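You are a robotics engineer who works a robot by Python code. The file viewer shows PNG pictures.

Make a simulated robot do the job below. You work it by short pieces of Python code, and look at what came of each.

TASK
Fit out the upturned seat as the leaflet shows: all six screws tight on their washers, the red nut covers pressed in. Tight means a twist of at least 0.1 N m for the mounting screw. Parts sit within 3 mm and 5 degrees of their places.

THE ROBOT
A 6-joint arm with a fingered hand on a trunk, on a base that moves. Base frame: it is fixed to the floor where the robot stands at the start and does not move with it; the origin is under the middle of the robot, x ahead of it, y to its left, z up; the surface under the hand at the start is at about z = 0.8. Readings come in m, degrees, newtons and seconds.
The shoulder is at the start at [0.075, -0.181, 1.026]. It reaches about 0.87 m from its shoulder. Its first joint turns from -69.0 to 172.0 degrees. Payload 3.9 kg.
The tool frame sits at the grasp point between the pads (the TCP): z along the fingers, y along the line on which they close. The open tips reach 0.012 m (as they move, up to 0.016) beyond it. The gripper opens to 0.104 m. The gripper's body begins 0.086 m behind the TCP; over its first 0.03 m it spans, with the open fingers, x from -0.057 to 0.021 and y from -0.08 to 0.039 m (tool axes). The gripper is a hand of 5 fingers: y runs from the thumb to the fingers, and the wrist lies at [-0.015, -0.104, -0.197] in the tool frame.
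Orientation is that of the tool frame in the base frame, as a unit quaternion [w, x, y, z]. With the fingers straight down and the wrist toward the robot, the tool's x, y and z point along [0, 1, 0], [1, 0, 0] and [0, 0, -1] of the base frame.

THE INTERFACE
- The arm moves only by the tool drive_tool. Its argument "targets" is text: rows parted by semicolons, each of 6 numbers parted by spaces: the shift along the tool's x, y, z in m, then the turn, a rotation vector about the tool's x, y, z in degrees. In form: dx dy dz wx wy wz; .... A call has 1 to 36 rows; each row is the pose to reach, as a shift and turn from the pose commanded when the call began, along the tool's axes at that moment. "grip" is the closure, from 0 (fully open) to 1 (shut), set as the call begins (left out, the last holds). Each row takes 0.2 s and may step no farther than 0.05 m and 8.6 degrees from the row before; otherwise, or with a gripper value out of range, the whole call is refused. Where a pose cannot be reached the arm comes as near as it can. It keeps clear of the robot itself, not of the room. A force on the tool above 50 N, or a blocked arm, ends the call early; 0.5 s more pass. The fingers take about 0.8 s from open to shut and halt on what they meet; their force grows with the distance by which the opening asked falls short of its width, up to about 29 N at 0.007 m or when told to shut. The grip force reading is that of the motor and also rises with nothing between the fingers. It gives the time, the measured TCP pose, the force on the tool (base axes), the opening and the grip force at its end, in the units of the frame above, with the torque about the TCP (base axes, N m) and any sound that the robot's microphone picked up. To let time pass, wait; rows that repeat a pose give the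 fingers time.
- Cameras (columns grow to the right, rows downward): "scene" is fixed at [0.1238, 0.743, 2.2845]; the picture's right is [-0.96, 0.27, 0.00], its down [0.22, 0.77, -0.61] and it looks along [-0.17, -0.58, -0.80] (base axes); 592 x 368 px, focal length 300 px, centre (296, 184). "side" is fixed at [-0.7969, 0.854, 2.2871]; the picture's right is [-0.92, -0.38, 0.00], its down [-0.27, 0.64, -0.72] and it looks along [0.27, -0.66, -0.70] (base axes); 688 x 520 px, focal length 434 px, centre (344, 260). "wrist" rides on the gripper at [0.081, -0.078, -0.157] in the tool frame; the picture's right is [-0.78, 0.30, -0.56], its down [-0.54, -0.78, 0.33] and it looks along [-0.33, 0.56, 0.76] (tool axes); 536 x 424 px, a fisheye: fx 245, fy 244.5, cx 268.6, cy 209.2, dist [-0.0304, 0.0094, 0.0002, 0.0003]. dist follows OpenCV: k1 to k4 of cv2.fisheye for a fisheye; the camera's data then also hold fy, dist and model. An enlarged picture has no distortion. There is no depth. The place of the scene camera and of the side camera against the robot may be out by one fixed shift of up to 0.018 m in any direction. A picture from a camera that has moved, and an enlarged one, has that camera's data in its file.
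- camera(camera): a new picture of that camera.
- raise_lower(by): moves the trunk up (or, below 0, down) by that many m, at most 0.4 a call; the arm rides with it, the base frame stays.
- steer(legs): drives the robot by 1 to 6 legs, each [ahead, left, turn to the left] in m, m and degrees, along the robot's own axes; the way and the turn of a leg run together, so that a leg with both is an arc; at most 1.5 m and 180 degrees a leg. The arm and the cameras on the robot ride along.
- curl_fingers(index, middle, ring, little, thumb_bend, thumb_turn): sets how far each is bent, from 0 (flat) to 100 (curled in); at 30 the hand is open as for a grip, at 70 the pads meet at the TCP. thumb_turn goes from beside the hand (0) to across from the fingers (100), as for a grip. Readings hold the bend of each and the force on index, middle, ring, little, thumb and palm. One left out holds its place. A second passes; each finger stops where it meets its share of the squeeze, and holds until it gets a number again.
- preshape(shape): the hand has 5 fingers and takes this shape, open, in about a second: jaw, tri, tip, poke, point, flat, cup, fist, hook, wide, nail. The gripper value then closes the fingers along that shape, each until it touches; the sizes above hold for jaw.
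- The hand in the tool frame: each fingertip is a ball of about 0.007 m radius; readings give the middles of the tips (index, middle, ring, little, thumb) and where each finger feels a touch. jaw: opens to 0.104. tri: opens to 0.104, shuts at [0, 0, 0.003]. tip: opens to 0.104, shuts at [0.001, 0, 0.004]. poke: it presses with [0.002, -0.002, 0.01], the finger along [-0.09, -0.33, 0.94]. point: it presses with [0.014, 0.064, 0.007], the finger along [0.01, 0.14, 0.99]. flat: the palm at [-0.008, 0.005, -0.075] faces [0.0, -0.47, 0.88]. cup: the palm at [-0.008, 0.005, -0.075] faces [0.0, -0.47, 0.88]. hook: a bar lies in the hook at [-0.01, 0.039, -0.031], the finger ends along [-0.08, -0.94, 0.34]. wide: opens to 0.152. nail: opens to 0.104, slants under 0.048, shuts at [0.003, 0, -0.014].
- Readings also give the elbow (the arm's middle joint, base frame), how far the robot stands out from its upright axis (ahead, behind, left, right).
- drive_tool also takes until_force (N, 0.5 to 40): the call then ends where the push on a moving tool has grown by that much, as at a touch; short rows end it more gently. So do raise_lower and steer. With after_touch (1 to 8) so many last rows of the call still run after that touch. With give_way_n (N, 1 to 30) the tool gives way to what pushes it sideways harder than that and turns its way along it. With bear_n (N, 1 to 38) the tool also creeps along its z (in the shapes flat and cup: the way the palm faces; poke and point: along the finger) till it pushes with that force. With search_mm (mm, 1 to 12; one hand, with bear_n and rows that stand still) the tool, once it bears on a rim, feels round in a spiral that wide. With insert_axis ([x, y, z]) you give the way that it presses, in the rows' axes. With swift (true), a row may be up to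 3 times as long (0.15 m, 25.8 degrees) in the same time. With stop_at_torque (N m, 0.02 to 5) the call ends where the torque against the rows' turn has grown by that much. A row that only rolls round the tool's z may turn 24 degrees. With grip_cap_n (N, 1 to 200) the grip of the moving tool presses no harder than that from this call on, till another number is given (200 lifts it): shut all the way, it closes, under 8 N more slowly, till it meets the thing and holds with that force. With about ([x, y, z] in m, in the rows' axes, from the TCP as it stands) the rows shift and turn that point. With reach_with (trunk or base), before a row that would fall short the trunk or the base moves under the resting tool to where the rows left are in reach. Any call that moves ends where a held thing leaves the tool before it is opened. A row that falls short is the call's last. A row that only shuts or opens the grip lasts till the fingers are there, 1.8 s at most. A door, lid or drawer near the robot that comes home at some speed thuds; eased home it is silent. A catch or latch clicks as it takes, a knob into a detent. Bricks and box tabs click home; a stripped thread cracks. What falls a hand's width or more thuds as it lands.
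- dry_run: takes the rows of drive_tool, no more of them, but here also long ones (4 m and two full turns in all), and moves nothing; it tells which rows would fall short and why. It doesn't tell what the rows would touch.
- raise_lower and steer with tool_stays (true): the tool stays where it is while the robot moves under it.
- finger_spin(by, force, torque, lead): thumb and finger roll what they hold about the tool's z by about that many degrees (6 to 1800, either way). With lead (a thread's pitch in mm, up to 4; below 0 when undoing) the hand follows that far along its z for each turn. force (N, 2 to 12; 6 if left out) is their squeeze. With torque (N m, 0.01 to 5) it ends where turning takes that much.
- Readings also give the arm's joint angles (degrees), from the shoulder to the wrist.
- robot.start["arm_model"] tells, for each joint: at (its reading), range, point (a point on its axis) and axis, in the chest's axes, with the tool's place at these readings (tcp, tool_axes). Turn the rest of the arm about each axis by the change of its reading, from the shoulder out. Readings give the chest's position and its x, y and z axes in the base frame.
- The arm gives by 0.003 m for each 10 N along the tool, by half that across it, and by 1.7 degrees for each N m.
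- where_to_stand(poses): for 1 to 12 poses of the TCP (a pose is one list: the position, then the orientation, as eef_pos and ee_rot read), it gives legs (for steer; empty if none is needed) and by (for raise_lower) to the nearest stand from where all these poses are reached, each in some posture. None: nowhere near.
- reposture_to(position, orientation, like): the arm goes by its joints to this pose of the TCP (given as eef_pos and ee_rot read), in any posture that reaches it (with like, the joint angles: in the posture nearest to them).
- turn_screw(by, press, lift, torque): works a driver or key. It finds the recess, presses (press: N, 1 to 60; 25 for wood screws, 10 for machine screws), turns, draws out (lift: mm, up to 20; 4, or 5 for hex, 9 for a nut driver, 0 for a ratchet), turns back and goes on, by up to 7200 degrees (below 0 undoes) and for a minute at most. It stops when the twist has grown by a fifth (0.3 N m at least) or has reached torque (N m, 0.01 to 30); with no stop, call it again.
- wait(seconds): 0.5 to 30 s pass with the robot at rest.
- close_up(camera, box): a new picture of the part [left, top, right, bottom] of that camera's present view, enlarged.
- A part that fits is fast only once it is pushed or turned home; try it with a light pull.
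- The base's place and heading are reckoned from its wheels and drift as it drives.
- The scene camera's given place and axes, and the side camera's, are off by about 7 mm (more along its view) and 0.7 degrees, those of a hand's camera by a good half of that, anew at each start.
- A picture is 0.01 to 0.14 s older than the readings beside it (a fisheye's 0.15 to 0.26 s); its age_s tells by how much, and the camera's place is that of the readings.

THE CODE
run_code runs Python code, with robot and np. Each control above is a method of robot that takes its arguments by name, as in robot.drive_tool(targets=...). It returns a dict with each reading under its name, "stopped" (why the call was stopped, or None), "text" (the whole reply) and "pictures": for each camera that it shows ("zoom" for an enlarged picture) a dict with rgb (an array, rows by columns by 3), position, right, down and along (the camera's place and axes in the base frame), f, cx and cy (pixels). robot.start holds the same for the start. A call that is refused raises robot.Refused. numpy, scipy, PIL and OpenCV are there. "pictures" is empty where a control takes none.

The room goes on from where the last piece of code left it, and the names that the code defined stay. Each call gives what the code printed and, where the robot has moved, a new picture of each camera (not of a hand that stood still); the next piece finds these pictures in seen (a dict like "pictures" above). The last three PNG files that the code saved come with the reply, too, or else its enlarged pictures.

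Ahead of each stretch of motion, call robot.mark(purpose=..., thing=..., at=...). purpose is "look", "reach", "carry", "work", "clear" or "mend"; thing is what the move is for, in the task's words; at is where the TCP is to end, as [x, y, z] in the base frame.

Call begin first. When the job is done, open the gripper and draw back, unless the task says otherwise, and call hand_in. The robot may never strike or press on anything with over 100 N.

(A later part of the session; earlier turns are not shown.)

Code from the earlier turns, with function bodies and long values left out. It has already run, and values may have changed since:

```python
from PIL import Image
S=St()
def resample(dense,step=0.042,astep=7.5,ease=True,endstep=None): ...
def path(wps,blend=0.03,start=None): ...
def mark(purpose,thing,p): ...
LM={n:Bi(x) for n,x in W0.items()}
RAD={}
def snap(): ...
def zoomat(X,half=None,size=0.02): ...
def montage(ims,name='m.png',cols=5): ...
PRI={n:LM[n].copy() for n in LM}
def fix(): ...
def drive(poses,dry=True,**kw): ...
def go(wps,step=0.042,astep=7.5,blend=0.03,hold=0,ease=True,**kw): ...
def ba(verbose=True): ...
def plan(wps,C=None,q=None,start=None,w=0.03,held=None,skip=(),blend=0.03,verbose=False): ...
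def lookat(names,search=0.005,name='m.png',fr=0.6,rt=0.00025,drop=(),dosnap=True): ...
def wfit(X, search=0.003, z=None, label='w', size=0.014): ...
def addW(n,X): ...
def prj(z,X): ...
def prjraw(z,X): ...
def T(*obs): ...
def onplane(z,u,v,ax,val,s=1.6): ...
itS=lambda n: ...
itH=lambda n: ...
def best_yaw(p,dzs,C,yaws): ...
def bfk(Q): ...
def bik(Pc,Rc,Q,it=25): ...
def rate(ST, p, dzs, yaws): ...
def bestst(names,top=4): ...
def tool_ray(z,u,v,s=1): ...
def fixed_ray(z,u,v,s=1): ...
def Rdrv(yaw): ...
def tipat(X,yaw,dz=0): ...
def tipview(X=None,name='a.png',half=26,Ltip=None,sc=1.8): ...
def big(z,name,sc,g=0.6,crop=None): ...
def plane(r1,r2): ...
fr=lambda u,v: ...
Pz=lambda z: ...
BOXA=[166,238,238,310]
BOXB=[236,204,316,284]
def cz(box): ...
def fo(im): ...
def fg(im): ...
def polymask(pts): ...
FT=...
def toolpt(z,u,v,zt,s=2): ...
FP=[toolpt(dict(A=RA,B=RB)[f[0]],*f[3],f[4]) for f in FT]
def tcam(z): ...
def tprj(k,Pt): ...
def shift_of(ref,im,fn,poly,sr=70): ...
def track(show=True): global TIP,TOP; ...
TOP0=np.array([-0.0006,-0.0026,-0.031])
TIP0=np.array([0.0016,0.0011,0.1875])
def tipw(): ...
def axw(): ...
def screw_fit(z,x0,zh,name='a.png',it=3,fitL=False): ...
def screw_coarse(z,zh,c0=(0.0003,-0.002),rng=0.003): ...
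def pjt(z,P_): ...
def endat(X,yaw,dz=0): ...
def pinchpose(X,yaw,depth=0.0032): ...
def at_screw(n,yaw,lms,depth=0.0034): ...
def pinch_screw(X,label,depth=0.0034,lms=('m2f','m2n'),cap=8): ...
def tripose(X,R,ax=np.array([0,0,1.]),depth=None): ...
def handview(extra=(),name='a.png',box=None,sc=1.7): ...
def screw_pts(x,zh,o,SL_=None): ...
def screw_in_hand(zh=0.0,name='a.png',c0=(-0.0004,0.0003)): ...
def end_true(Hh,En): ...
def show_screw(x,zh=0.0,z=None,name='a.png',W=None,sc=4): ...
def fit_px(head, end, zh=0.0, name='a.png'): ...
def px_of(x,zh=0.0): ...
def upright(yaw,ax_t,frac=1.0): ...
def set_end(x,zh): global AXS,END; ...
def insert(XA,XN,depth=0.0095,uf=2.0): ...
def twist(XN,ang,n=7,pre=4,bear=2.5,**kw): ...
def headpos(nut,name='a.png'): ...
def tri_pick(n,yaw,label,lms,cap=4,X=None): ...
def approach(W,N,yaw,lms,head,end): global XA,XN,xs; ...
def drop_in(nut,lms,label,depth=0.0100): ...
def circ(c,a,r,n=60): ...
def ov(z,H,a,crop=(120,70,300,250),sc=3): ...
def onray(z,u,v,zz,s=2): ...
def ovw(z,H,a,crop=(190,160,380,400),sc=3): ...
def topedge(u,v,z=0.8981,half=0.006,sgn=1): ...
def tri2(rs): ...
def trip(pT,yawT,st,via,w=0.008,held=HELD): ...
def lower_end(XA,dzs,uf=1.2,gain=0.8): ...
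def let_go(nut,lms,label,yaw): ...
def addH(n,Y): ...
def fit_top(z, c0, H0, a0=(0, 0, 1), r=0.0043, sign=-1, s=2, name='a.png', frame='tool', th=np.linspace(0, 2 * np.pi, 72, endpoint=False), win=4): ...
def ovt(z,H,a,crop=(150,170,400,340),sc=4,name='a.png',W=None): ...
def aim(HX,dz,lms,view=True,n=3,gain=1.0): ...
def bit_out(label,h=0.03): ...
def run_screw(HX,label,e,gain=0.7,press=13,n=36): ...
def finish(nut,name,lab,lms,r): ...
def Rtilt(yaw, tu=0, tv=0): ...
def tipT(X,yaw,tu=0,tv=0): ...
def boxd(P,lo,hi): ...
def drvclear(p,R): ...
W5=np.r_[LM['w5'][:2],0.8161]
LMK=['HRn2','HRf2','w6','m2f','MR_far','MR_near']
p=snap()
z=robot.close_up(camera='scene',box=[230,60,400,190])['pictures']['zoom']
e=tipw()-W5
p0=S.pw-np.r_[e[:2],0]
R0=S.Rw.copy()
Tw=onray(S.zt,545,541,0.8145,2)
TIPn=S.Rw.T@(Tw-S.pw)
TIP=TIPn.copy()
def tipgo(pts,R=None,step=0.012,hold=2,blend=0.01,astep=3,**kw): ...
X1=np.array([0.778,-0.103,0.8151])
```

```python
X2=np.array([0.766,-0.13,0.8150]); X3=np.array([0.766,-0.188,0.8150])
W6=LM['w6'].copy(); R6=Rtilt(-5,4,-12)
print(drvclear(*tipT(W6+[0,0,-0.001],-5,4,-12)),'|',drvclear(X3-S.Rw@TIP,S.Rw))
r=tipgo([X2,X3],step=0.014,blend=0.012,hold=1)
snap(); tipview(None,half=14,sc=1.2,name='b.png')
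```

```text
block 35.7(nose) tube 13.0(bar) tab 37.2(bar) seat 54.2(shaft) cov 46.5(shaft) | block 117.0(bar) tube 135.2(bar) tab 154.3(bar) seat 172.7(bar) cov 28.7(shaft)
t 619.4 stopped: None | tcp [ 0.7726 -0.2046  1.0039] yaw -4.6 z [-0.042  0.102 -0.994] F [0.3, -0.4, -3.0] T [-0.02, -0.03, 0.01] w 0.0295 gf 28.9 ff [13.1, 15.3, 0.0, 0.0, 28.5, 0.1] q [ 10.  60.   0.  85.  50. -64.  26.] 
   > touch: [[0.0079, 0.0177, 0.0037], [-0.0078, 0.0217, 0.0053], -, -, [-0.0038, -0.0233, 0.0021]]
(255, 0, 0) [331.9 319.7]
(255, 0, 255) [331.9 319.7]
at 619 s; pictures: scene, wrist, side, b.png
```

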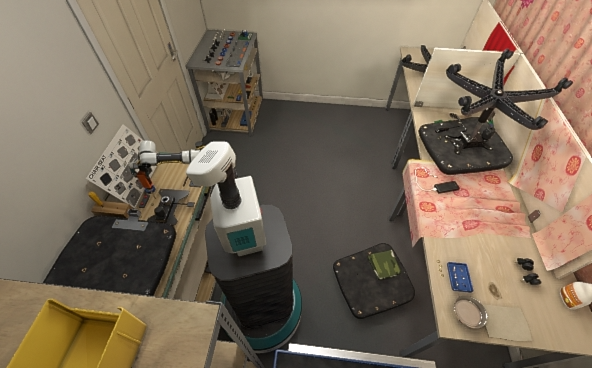

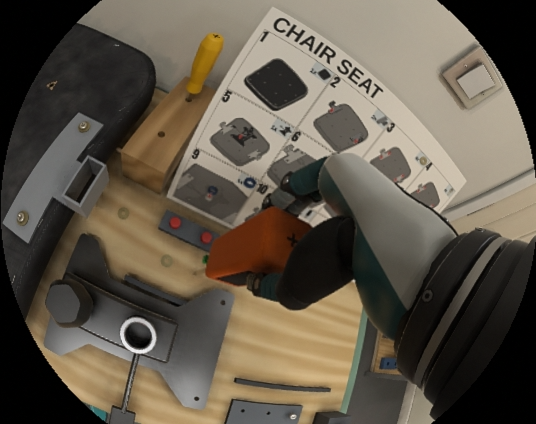

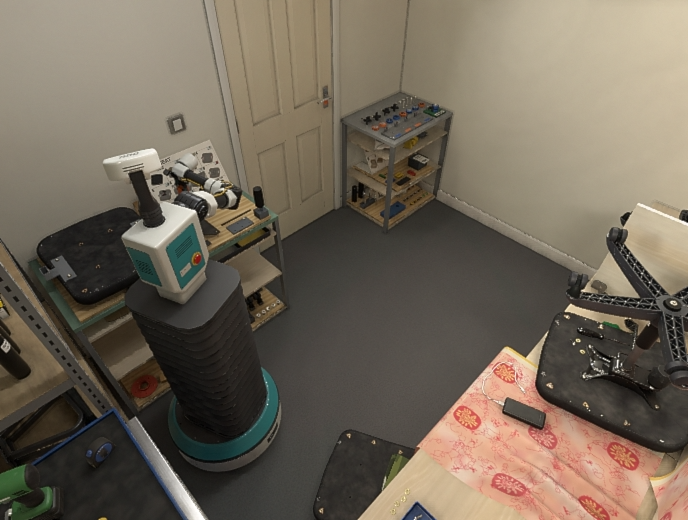

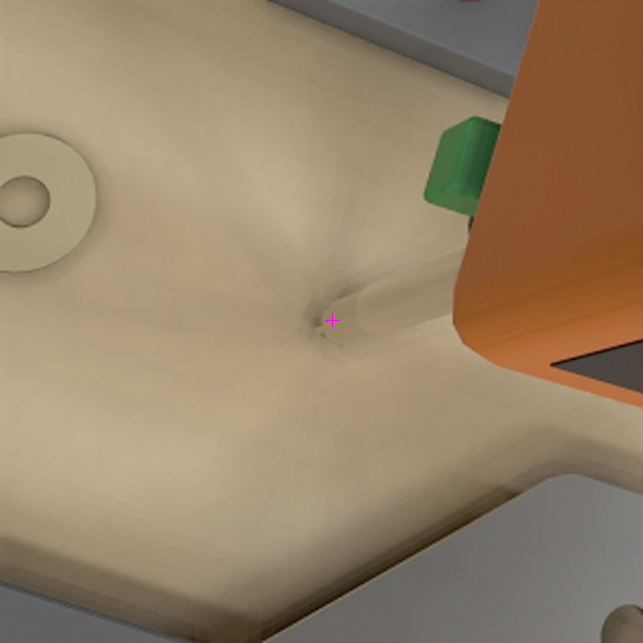

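```python
lookat(LMK); print('tip',tipw())
m=wfit(np.array([0.765,-0.148,0.8161]),search=0.008); print(m['Y'],m['sc'],m['fr']); addW('w5',m['Y']); W5=m['Y'].copy()
wps=[(np.array([0.768,-0.17,0.823])-S.Rw@TIP,S.Rw),tipT([0.777,-0.10,0.823],-5,3,-10),tipT(W6+[0,0,0.004],-5,4,-12)]
print(plan(wps,w=0.015,skip=('driver',)))
for p,R in resample(path(wps,0.02,(S.pw,S.Rw)),0.03): print((p+R@TIP).round(3),drvclear(p,R))
```

```text
HRn2 [-1.2 -2.5] r4.27 f0.31 | HRf2 [-1.1 -1.1] r4.32 f0.92 | w6 [-1.1 -1.2] r8.93 f0.99 | m2f [-0.8 -1. ] r3.65 f1.00 | MR_far [-1.2 -1. ] r3.50 f0.67 | 
used ['HRf2', 'w6', 'm2f', 'MR_far'] | cmd [ 0.7753 -0.2055  1.001 ]
dc [-0.08  6.61  1.88  4.82  6.4   1.77] sd [0.45 0.37 0.89 1.03 0.83 1.25] rms mm 0.06 tips [1.4 0.3 1.3] T [ 0.1 -4.  -0.   0.   0.  14.3]
 view 181 dv [ 0.61  1.01  0.09 -0.44 -0.43 -0.84] rms 0.03 4
tool [ 0.7747 -0.2048  1.0011] yaw -4.69 z [-0.0441  0.1045 -0.9935] vs reading mm [ 1.9 -0.5 -2.7]
tip [ 0.7653 -0.1873  0.8151]
[ 0.7674 -0.1434  0.8161] 0.9862817589048943 0.5185185185185185
n 5 margin 39 err 0.0000 elbow_z 1.12 maxdq 6 det -26..-14 q [ 31.  39.   0.  76.  35. -76.  22.]
    leaf 0.078(hand3@4), tubeR 0.082(tip@4), block 0.105(tip@4), ydrv 0.114(hand3@4)
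[ 0.767 -0.176  0.82 ] block 109.8(bar) tube 123.1(bar) tab 143.2(bar) seat 161.7(bar) cov 27.8(shaft)
[ 0.771 -0.144  0.823] block 90.3(nose) tube 93.8(bar) tab 115.2(bar) seat 133.7(bar) cov 23.6(shaft)
[ 0.776 -0.11   0.823] block 70.4(nose) tube 63.9(bar) tab 86.6(bar) seat 105.1(bar) cov 18.6(shaft)
[ 0.787 -0.081  0.822] block 52.7(nose) tube 37.2(bar) tab 61.5(bar) seat 78.5(shaft) cov 24.5(shaft)
[ 0.798 -0.063  0.821] block 42.4(nose) tube 20.3(bar) tab 46.2(bar) seat 60.7(shaft) cov 40.1(shaft)
[ 0.802 -0.055  0.821] block 38.2(nose) tube 13.0(bar) tab 40.0(bar) seat 53.2(shaft) cov 47.6(shaft)
at 619 s; pictures: m.png
```

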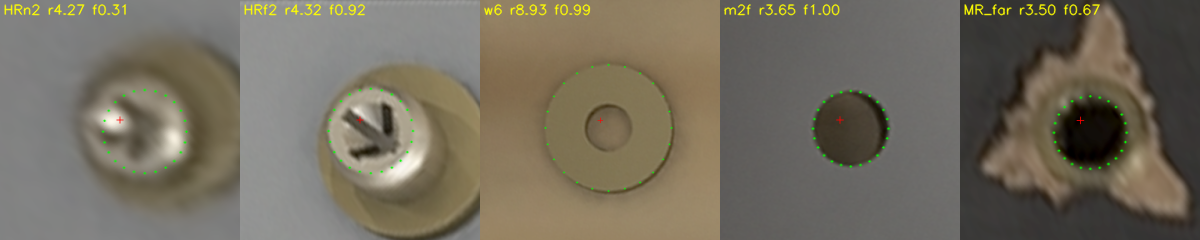

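```python
RAD.pop('w5',None)
mark('mend','second washer out of the way of the lost screw',wps[-1][0])
r=go(wps,step=0.03,blend=0.02,hold=2)
lookat(LMK); e=tipw()-W6; print('tip',tipw(),e*1000); tipview(W6,half=14,sc=1.6)
m=wfit(W5,search=0.005); print(m['Y'],m['sc'],m['fr']); montage([m['im']],'w.png')
```

```text
t 622.1 stopped: None | tcp [ 0.8167 -0.0932  1.0047] yaw -4.5 z [-0.07   0.201 -0.977] F [-0.2, -0.3, -3.1] T [-0.01, -0.01, 0.0] w 0.0296 gf 29.2 ff [14.1, 13.8, 0.1, 0.0, 27.6, 0.0] q [ 30.  39.   0.  78.  34. -76.  22.] 
   > mean force: [0.31, 0.15, -3.07]
   > touch: [[0.0076, 0.0186, 0.0042], [-0.0085, 0.0203, 0.0049], -, -, [-0.0018, -0.0229, 0.0031]]
HRn2 [ 0.2 -0.9] r4.34 f0.93 | HRf2 [ 0.1 -0.9] r4.32 f0.92 | w6 [ 0.2 -0.8] r8.93 f0.86 | m2f [ 0.2 -0.6] r3.64 f1.00 | MR_far [ 0.  -0.9] r3.56 f0.96 | MR_near [ 0.3 -0.8] r3.53 f0.82 | 
used ['HRn2', 'HRf2', 'w6', 'm2f', 'MR_far', 'MR_near'] | cmd [ 0.8167 -0.0915  1.0035]
dc [0.06 6.78 1.94 4.43 6.42 2.32] sd [0.45 0.37 0.89 1.02 0.83 1.26] rms mm 0.08 tips [1.6 0.5 1.1] T [-0.5 -4.6 -0.   0.2 -0.  14. ]
 view 182 dv [-0.18  0.6   0.17  0.08 -0.08 -0.09] rms 0.05 6
tool [ 0.8188 -0.0929  1.0031] yaw -4.74 z [-0.0686  0.205  -0.9764] vs reading mm [ 2.7  1.3 -1.6]
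tip [ 0.8048 -0.0566  0.8201] [ 2.8675 -1.823   3.3635]
(255, 0, 0) [439.1 426.2]
(255, 0, 255) [439.1 426.2]
(0, 255, 0) [407.8 451.6]
[ 0.7666 -0.1451  0.8161] 1.006156652275133 0.49074074074074076
at 622 s; pictures: scene, wrist, side, m.png, a.png, w.png
```

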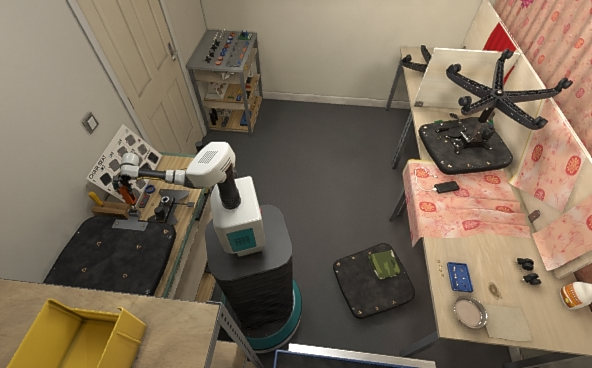

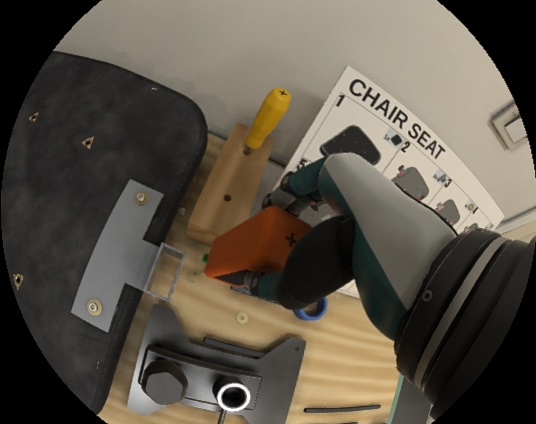

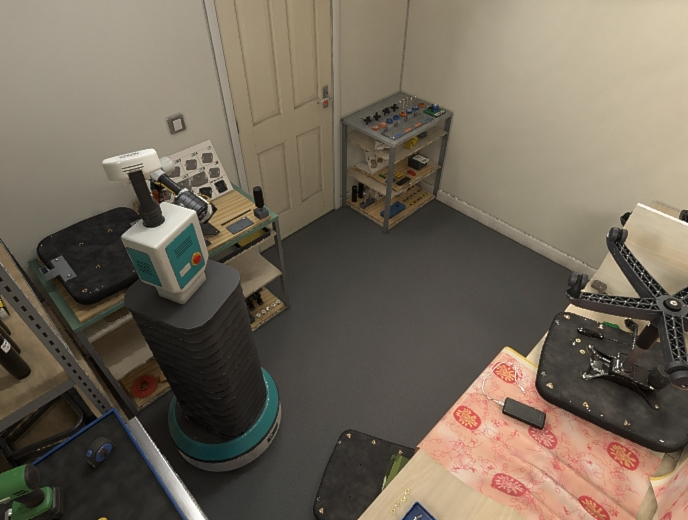

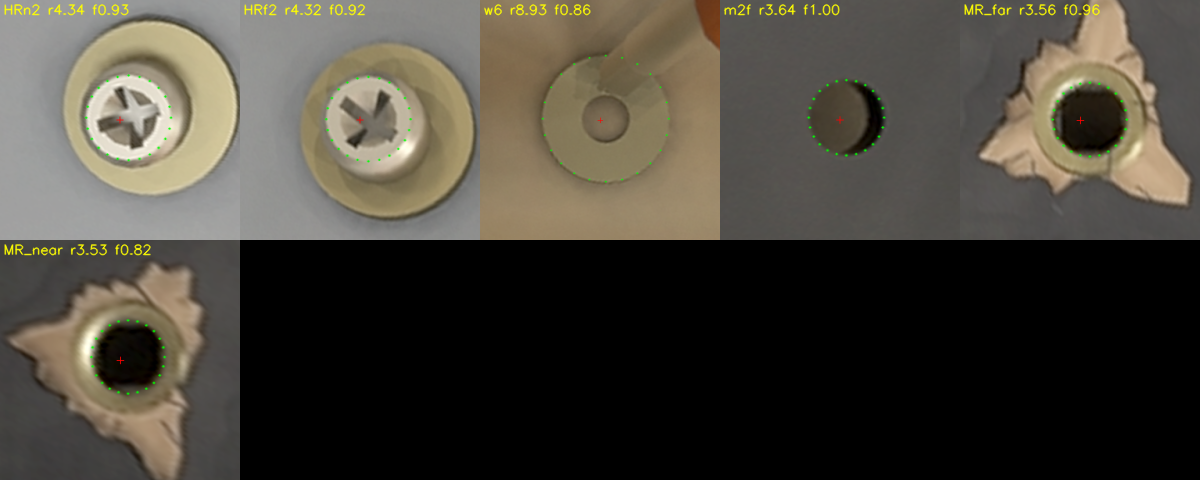

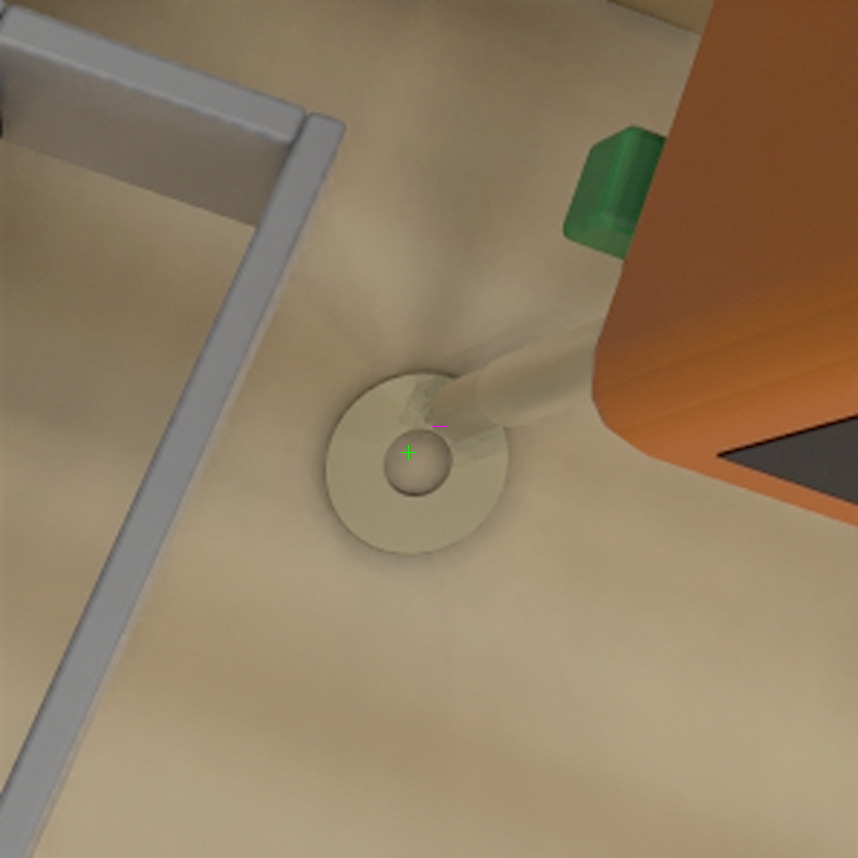

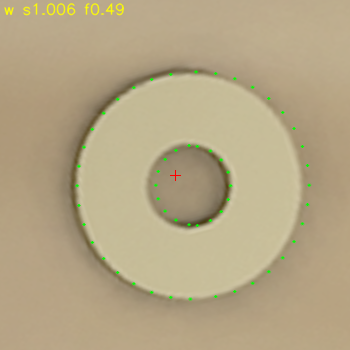

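```python
W5b=W5.copy(); LM['w5']=np.array([0.8082,-0.0833,0.8161]); PRI['w5']=LM['w5'].copy(); RAD.pop('w5',None)
ba(False); ba(False); fix(); W6=LM['w6'].copy(); print(W6); e=tipw()-W6; print('tip',tipw(),e*1000); tipview(W6,half=14,sc=1.6)
m=wfit(W5b,search=0.005); print(m['Y'],m['sc'],m['fr'])
for n in ['MR_near','ML_near','MR_far','ML_far','m2f','HRn2','HRf2']: print(n,LM[n])
```

```text
dc [-0.09  6.61  1.91  4.82  6.41  1.82] sd [0.44 0.37 0.89 1.01 0.82 1.25] rms mm 0.06 tips [1.4 0.3 1.4] T [-0.1 -4.  -0.   0.   0.  14.4]
 view 182 dv [-0.19  0.68  0.19  0.05 -0.55 -0.09] rms 0.04 6
dc [-0.09  6.61  1.91  4.82  6.41  1.82] sd [0.44 0.37 0.89 1.01 0.82 1.25] rms mm 0.06 tips [1.4 0.3 1.4] T [-0.1 -4.  -0.   0.   0.  14.4]
 view 182 dv [-0.19  0.68  0.19  0.05 -0.55 -0.09] rms 0.04 6
tool [ 0.8192 -0.0918  1.0031] yaw -4.72 z [-0.0682  0.2048 -0.9764] vs reading mm [ 2.8  1.4 -1.6]
[ 0.802  -0.0548  0.8162]
tip [ 0.8053 -0.0555  0.8201] [ 3.279  -0.7059  3.8865]
(255, 0, 0) [440.2 428.6]
(255, 0, 255) [440.2 428.6]
(0, 255, 0) [417.2 462. ]
[ 0.7674 -0.1434  0.8161] 0.9912530601684215 0.4537037037037037
MR_near [0.686  0.1574 0.8936]
ML_near [0.6862 0.3074 0.8936]
MR_far [0.894  0.162  0.8936]
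ML_far [0.8942 0.302  0.8936]
m2f [ 0.7398 -0.2365  0.8313]
HRn2 [0.7117 0.0424 0.9034]
HRf2 [0.8527 0.0421 0.9038]
at 622 s; pictures: a.png
```

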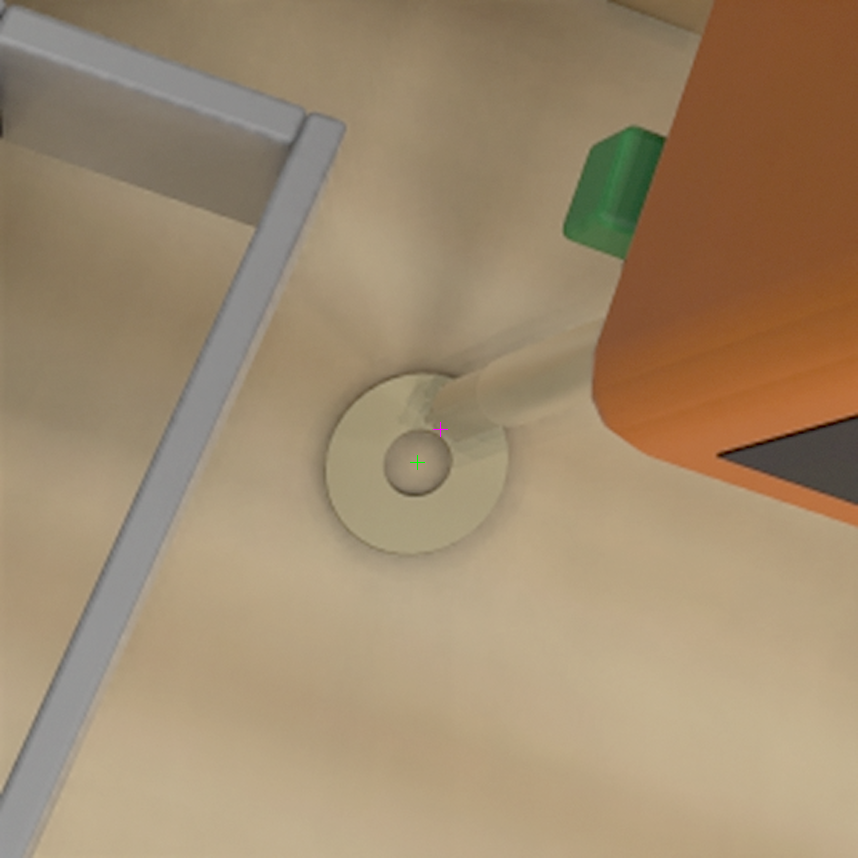

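```python
TIP=toolpt(S.zt,429,418,0.1870,1.6); print(TIP*1000); e=tipw()-W6; print(e*1000)
p0=S.pw-np.r_[e[:2]*1.1,0]; R0=S.Rw.copy()
drive([(p0+[0,0,-0.001],R0),(p0+[0,0,-0.002],R0),(p0+[0,0,-0.002],R0)],dry=False)
lookat(LMK,drop=('w6',)); e=tipw()-W6; print('tip',tipw(),e*1000); tipview(W6,half=10,sc=1.6)
```

```text
[ -0.6132  -0.5182 187.    ]
[3.8628 0.7587 4.2011]
t 623.0 stopped: None | tcp [ 0.8122 -0.0935  1.0029] yaw -4.6 z [-0.07   0.201 -0.977] F [-0.1, -0.2, -3.4] T [-0.02, -0.02, 0.01] w 0.0298 gf 28.8 ff [14.3, 14.3, 0.0, 0.0, 28.5, 0.1] q [ 29.  40.   0.  79.  35. -76.  24.] 
   > touch: [[0.0082, 0.0186, 0.004], [-0.0085, 0.0204, 0.0059], -, -, [-0.0015, -0.0229, 0.0032]]
HRn2 [ 0.1 -0.7] r4.34 f0.93 | HRf2 [-0.3 -0.4] r4.31 f0.90 | w6 [ 0.  -0.3] r8.90 f0.81 | m2f [ 0.4 -0.2] r3.64 f1.00 | MR_far [-0.8 -0.9] r3.52 f0.99 | MR_near [ 0.1 -1.1] r3.55 f0.78 | 
used ['HRn2', 'HRf2', 'm2f', 'MR_far', 'MR_near'] | cmd [ 0.815  -0.0926  1.0011]
dc [-0.09  6.61  1.89  4.86  6.37  1.8 ] sd [0.44 0.37 0.89 1.01 0.82 1.25] rms mm 0.06 tips [1.4 0.3 1.4] T [-0.2 -3.9 -0.   0.  -0.  14.2]
 view 183 dv [-0.23 -0.03  0.72  1.33 -0.51 -1.31] rms 0.03 5
tool [ 0.8136 -0.0935  1.0017] yaw -4.74 z [-0.068   0.2051 -0.9764] vs reading mm [ 1.5  0.1 -1.2]
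tip [ 0.8003 -0.0557  0.819 ] [-1.7169 -0.9153  2.7614]
(255, 0, 0) [438.6 436.3]
(255, 0, 255) [438.6 436.3]
(0, 255, 0) [434.3 420.6]
at 623 s; pictures: scene, wrist, side, m.png, a.png
```

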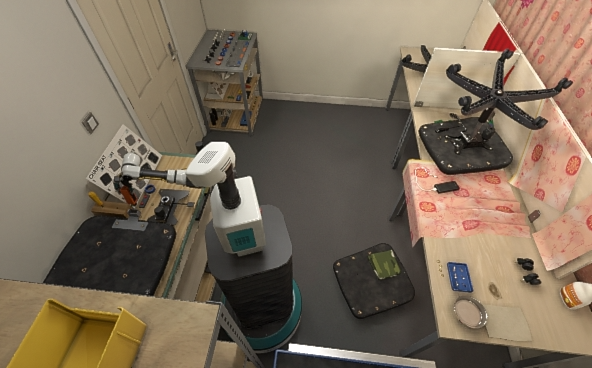

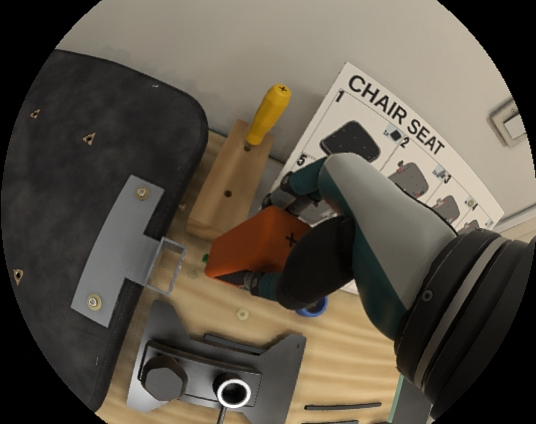

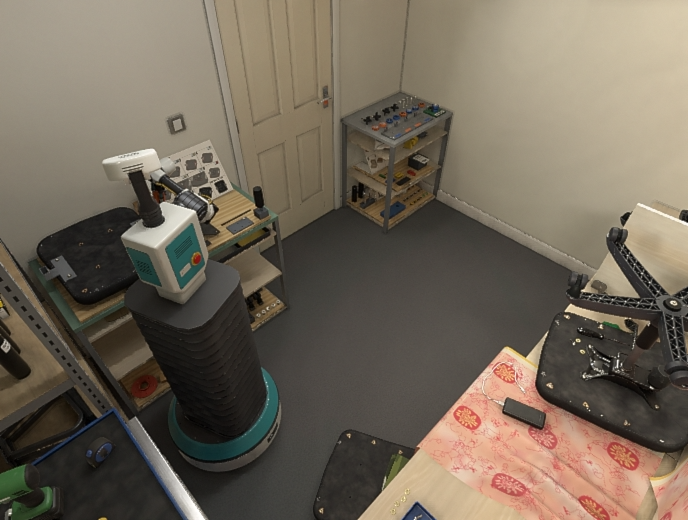

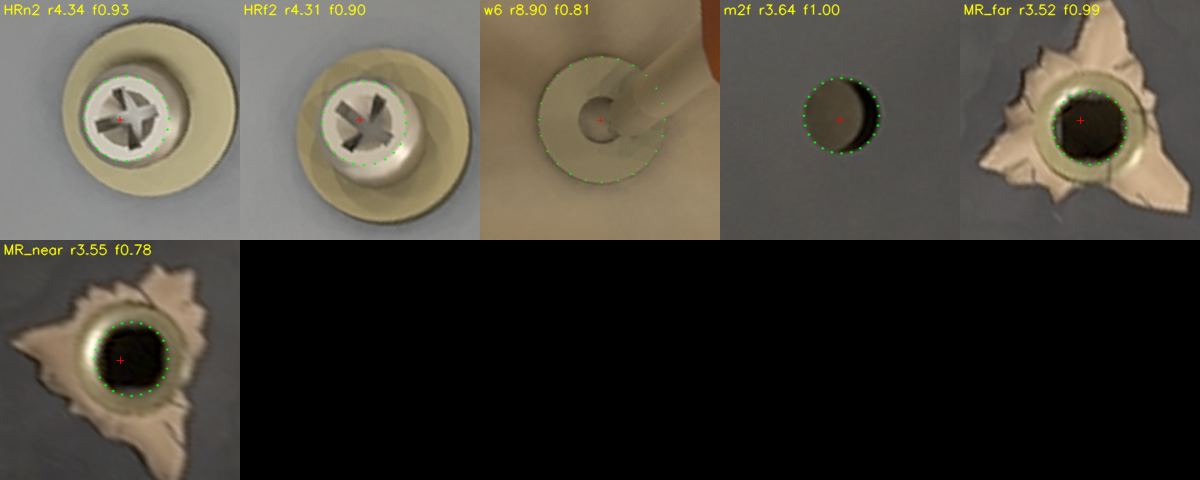

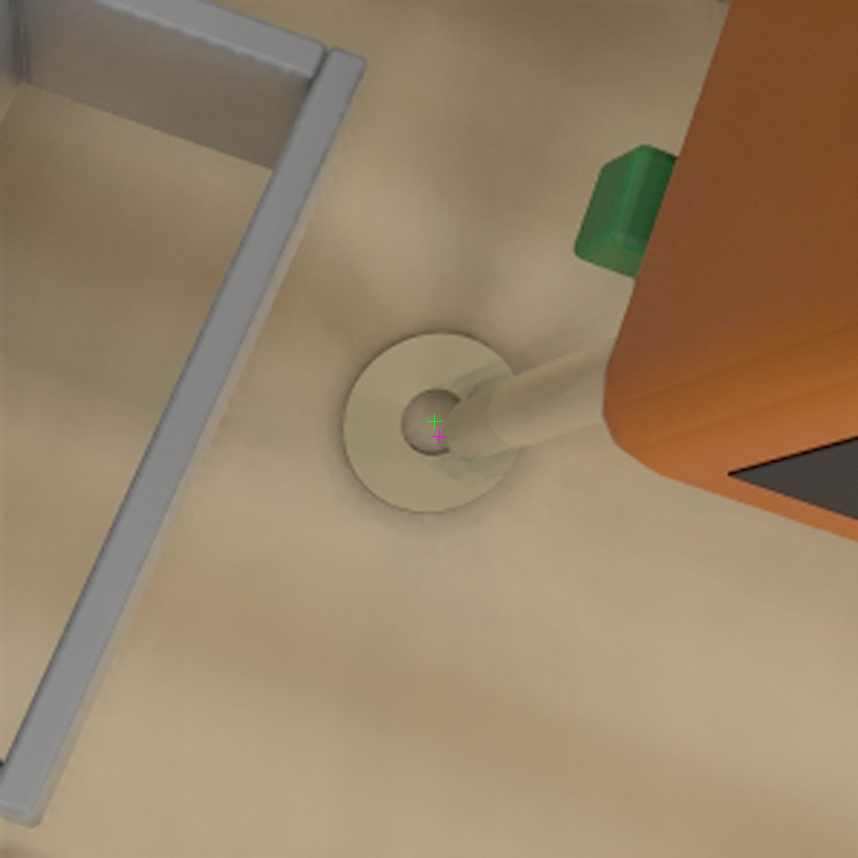

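```python
p0=S.pw-np.r_[e[:2]*0.7,0]; R0=S.Rw.copy(); RAD.pop('w6',None)
r=drive([(p0+[0,0,-z],R0) for z in (0.001,0.002,0.003,0.004,0.005,0.006,0.007)],dry=False,until_force=1.3)
LMK=['HRn2','HRf2','m2f','MR_far','MR_near']
lookat(LMK); print('tip',tipw(),(tipw()-W6)*1000); tipview(W6,half=10,sc=1.6)
```

```text
t 624.6 stopped: stopped in row 6: the force on the tool changed by as much as was asked; the commanded pose now lies on the row's line, as far along as the tool got | tcp [ 0.8145 -0.0919  0.9982] yaw -4.6 z [-0.067  0.204 -0.977] F [0.4, 0.4, -2.0] T [-0.02, -0.02, 0.0] w 0.0298 gf 28.9 ff [14.4, 14.2, 0.0, 0.1, 28.5, 0.0] q [ 29.  39.   0.  78.  35. -76.  23.] 
   > touch: [[0.0083, 0.0181, 0.0039], [-0.0093, 0.02, 0.0043], -, -, [-0.001, -0.0227, 0.0029]]
   > stopped in row 6: the force on the tool changed by as much as was asked; the commanded pose now lies on the row's line, as far along as the tool got
HRn2 [-1.7  0.3] r4.35 f0.93 | HRf2 [-1.6  0.2] r4.34 f0.90 | m2f [-1.6 -0.1] r3.66 f1.00 | MR_far [-1.5  0.4] r3.55 f0.96 | MR_near [-1.7  0.5] r3.55 f0.75 | 
used ['HRn2', 'HRf2', 'm2f', 'MR_far', 'MR_near'] | cmd [ 0.8145 -0.0919  0.9982]
dc [-0.08  6.61  1.88  4.87  6.35  1.78] sd [0.44 0.37 0.89 1.   0.82 1.25] rms mm 0.06 tips [1.4 0.3 1.4] T [-0.  -3.9 -0.   0.  -0.  14.2]
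 view 184 dv [ 1.08 -0.17 -0.38  0.16 -1.22 -0.17] rms 0.03 5
tool [ 0.815  -0.0923  0.9976] yaw -4.71 z [-0.0678  0.205  -0.9764] vs reading mm [ 0.3 -0.4 -0.6]
tip [ 0.8018 -0.0546  0.8149] [-0.2652  0.2562 -1.3328]
(255, 0, 0) [438.6 436.3]
(255, 0, 255) [438.6 436.3]
(0, 255, 0) [443.3 432.9]
at 625 s; pictures: scene, wrist, side, m.png, a.png
```

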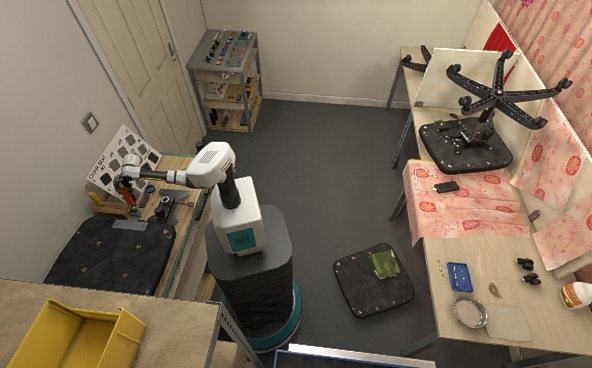

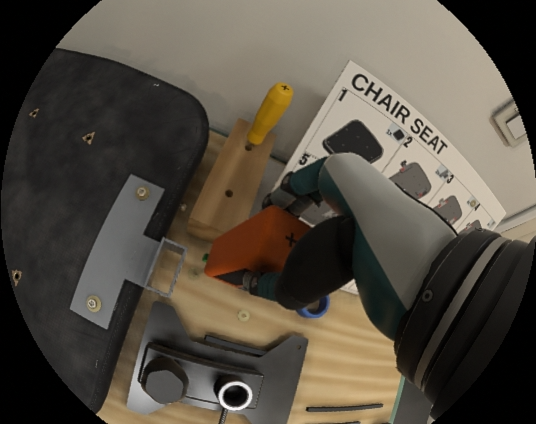

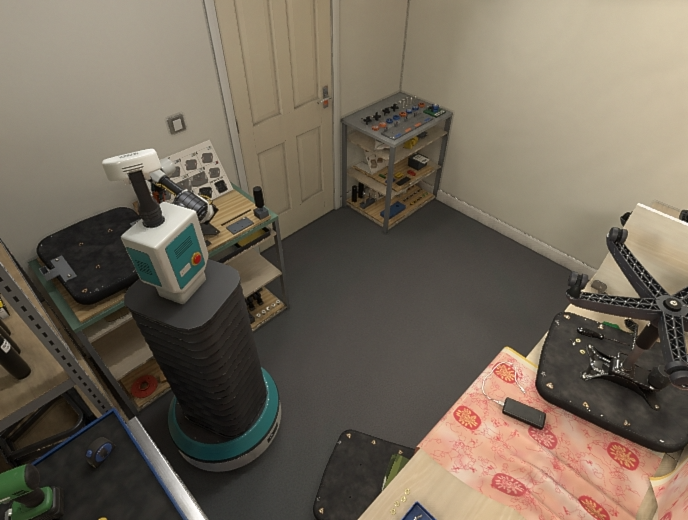

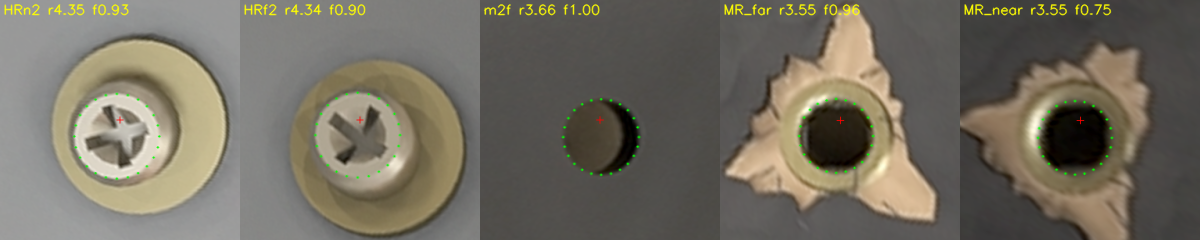

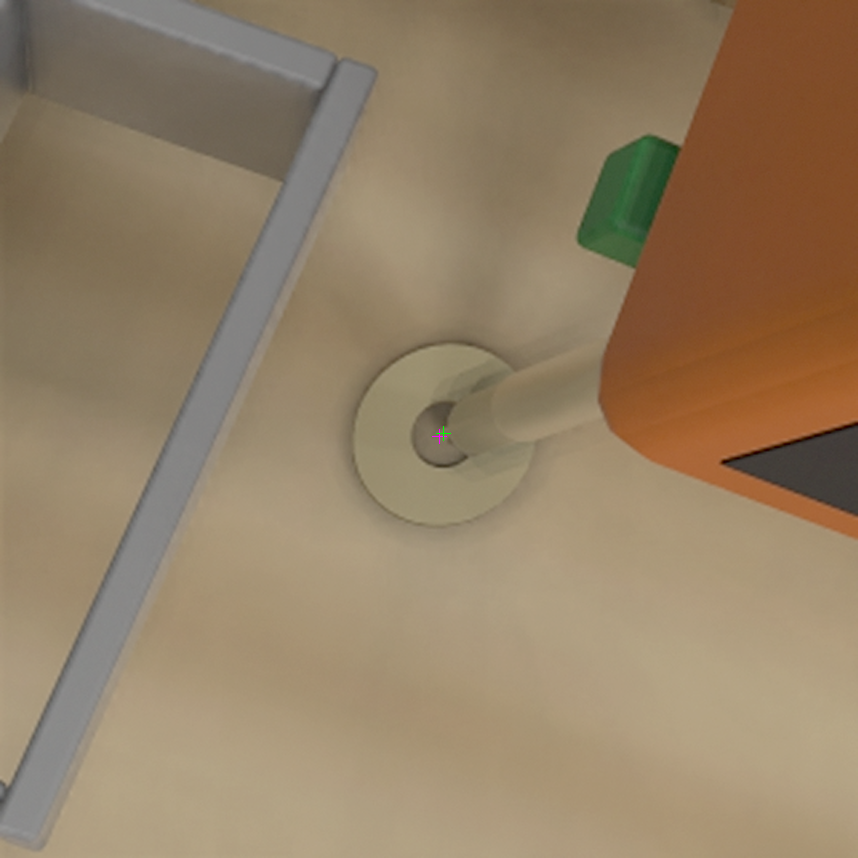

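```python
z0=tipw()[2]+0.0003
X1=np.array([0.768,-0.108,z0])
r=tipgo([tipw()+[-0.002,-0.002,0.0003],X1],step=0.010,blend=0.001)
lookat(LMK); print('tip',tipw()); tipview(None,half=20,sc=1.6)
z=zoomat(np.array([0.885,-0.008,0.82]),half=14); big(z,'b.png',2,0.5); S.zl=z
```

```text
t 627.4 stopped: None | tcp [ 0.7808 -0.1447  1.0005] yaw -4.6 z [-0.067  0.204 -0.977] F [0.6, -0.2, -2.7] T [-0.01, 0.0, 0.0] w 0.0294 gf 29.0 ff [12.7, 15.4, 0.0, 0.0, 28.1, 0.0] q [ 16.  52.   0.  86.  47. -70.  28.] 
   > mean force: [-0.05, 0.16, -3.12]
   > touch: [[0.0078, 0.0175, 0.0036], [-0.0081, 0.0203, 0.0051], -, -, [-0.0024, -0.0228, 0.0035]]
HRn2 [0.2 1.9] r4.34 f0.88 | HRf2 [0.2 1.8] r4.34 f0.85 | m2f [0.3 1.8] r3.64 f1.00 | MR_far [0.3 2.2] r3.56 f0.82 | 
used ['HRn2', 'HRf2', 'm2f', 'MR_far'] | cmd [ 0.7812 -0.1458  0.9979]
dc [-0.08  6.61  1.86  4.88  6.36  1.77] sd [0.44 0.37 0.89 1.   0.81 1.25] rms mm 0.06 tips [1.4 0.3 1.3] T [-0.1 -4.  -0.   0.  -0.  14.1]
 view 185 dv [-0.34 -1.04 -0.04 -1.62 -0.41 -0.76] rms 0.02 4
tool [ 0.7815 -0.1459  0.9988] yaw -4.72 z [-0.0683  0.2047 -0.9764] vs reading mm [ 0.8 -1.1 -1.7]
tip [ 0.7682 -0.1082  0.8161]
(255, 0, 0) [452.5 424.1]
(255, 0, 255) [452.5 424.1]
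at 627 s; pictures: scene, wrist, side, m.png, a.png, b.png
```

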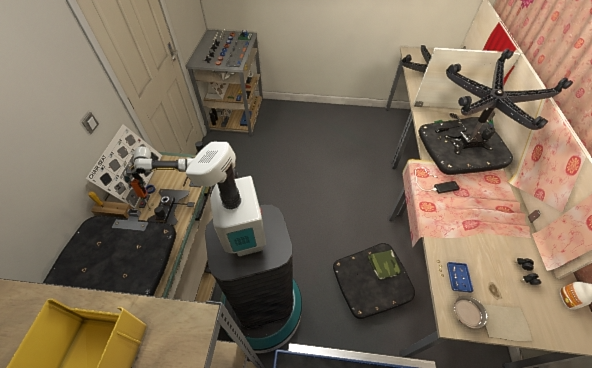

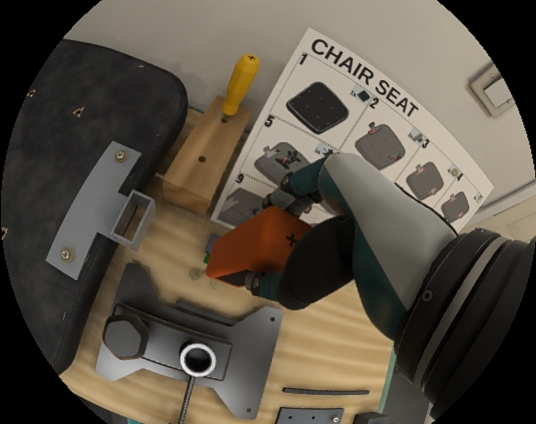

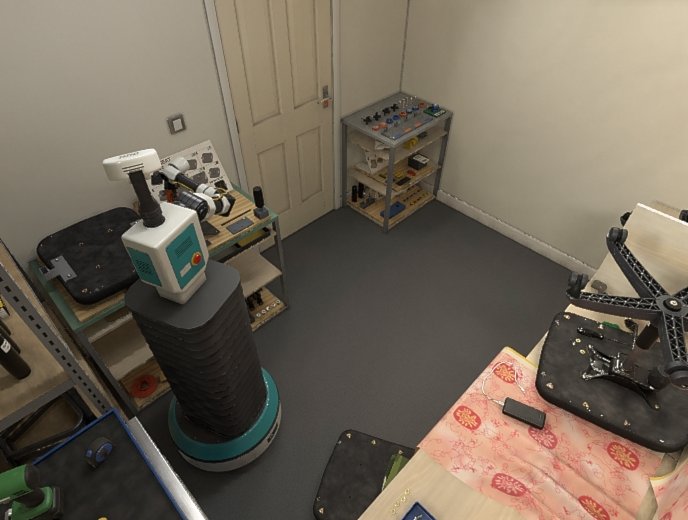

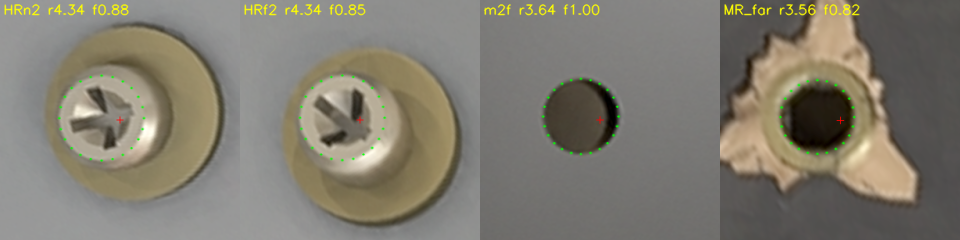

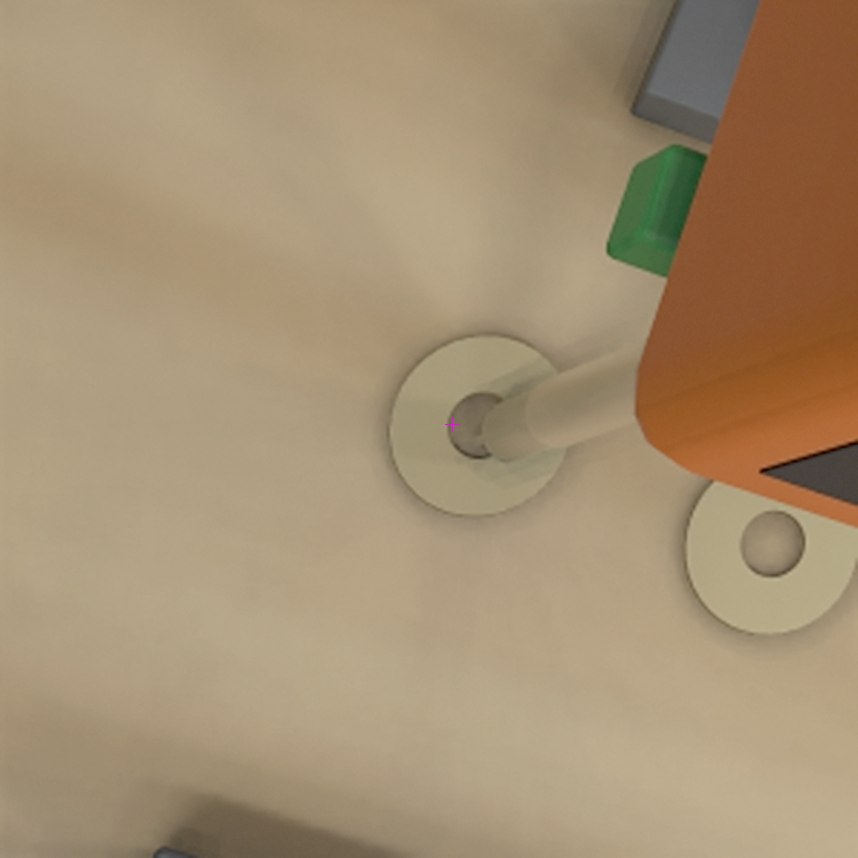

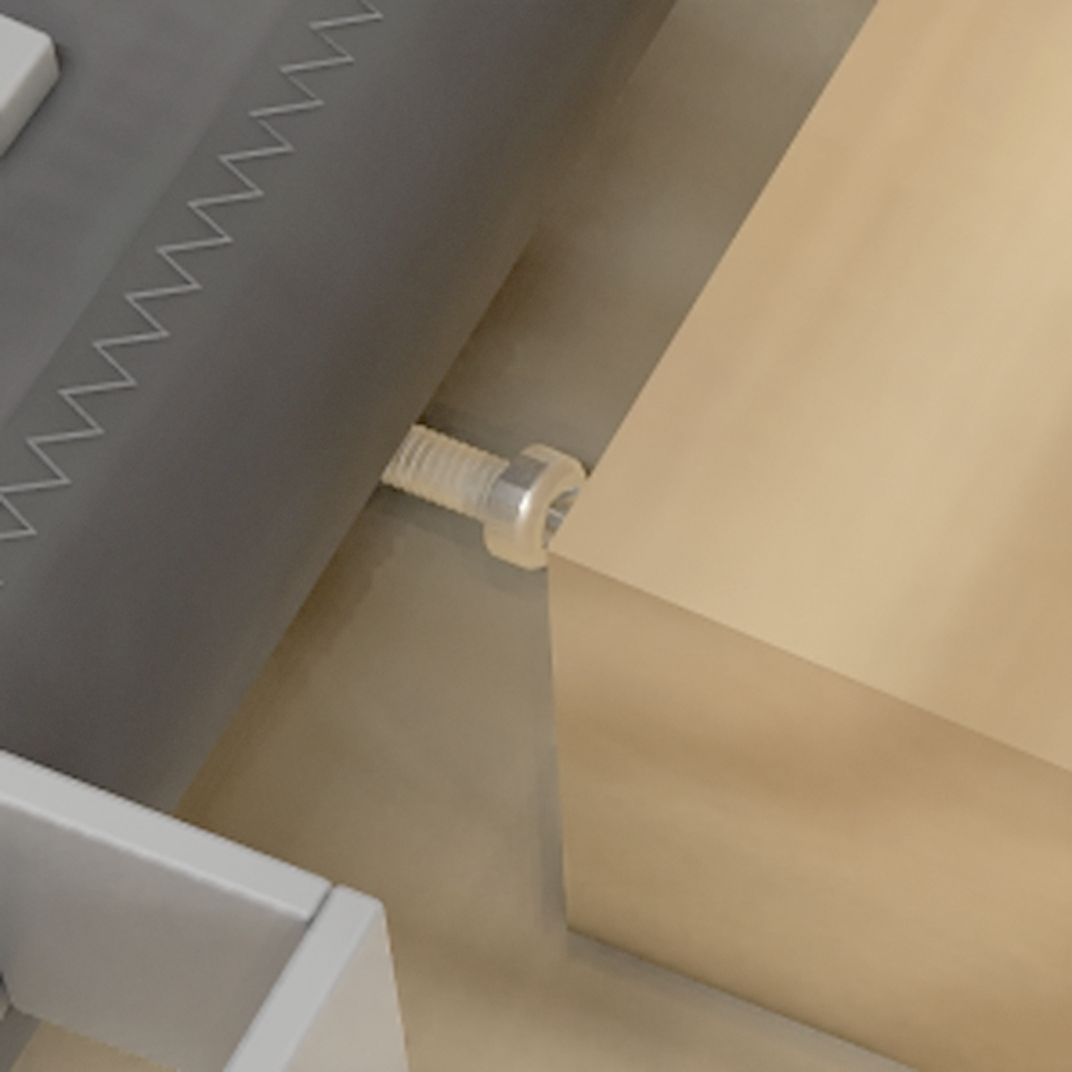

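```python
print(FT,FP,BOXA,BOXB,TIP0,TOP0,S.dx)
m=wfit(np.array([0.768,-0.108,0.8161]),search=0.004); print(m['Y'],m['sc'],m['fr']); W6b=m['Y'].copy()
ZA,ZB=cz(BOXA),cz(BOXB); big(ZA,'a.png',2,0.6); big(ZB,'b.png',2,0.6)
```

```text
[('A', <function fo at 0x7fd14574b6a0>, [(672, 468), (770, 425), (790, 480), (760, 512)], (697, 473), 0.063), ('A', <function fo at 0x7fd14574b6a0>, [(915, 605), (935, 560), (1040, 570), (1040, 630), (990, 636)], (990, 626), 0.063), ('A', <function fg at 0x7fd145704040>, [(570, 270), (645, 160), (700, 180), (640, 310)], (625, 235), 0.083), ('B', <function fo at 0x7fd14574b6a0>, [(620, 430), (720, 360), (770, 395), (745, 500), (710, 575), (660, 550)], (711, 468), -0.031), ('B', <function fo at 0x7fd14574b6a0>, [(30, 800), (90, 775), (160, 820), (90, 850), (30, 850)], (92, 802), -0.001)] [array([ 0.0132, -0.0222,  0.063 ]), array([-0.0125, -0.0223,  0.063 ]), array([ 0.0211, -0.0027,  0.083 ]), array([-0.0006, -0.0026, -0.031 ]), array([ 0.0126, -0.0233, -0.001 ])] [166, 238, 238, 310] [236, 204, 316, 284] [0.0016 0.0011 0.1875] [-0.0006 -0.0026 -0.031 ] [-0.0018  0.0004 -0.0005  0.0085 -0.0133 -0.1301]
[ 0.7692 -0.1109  0.8161] 0.9850173618892745 0.48148148148148145
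at 627 s; pictures: a.png, b.png
```

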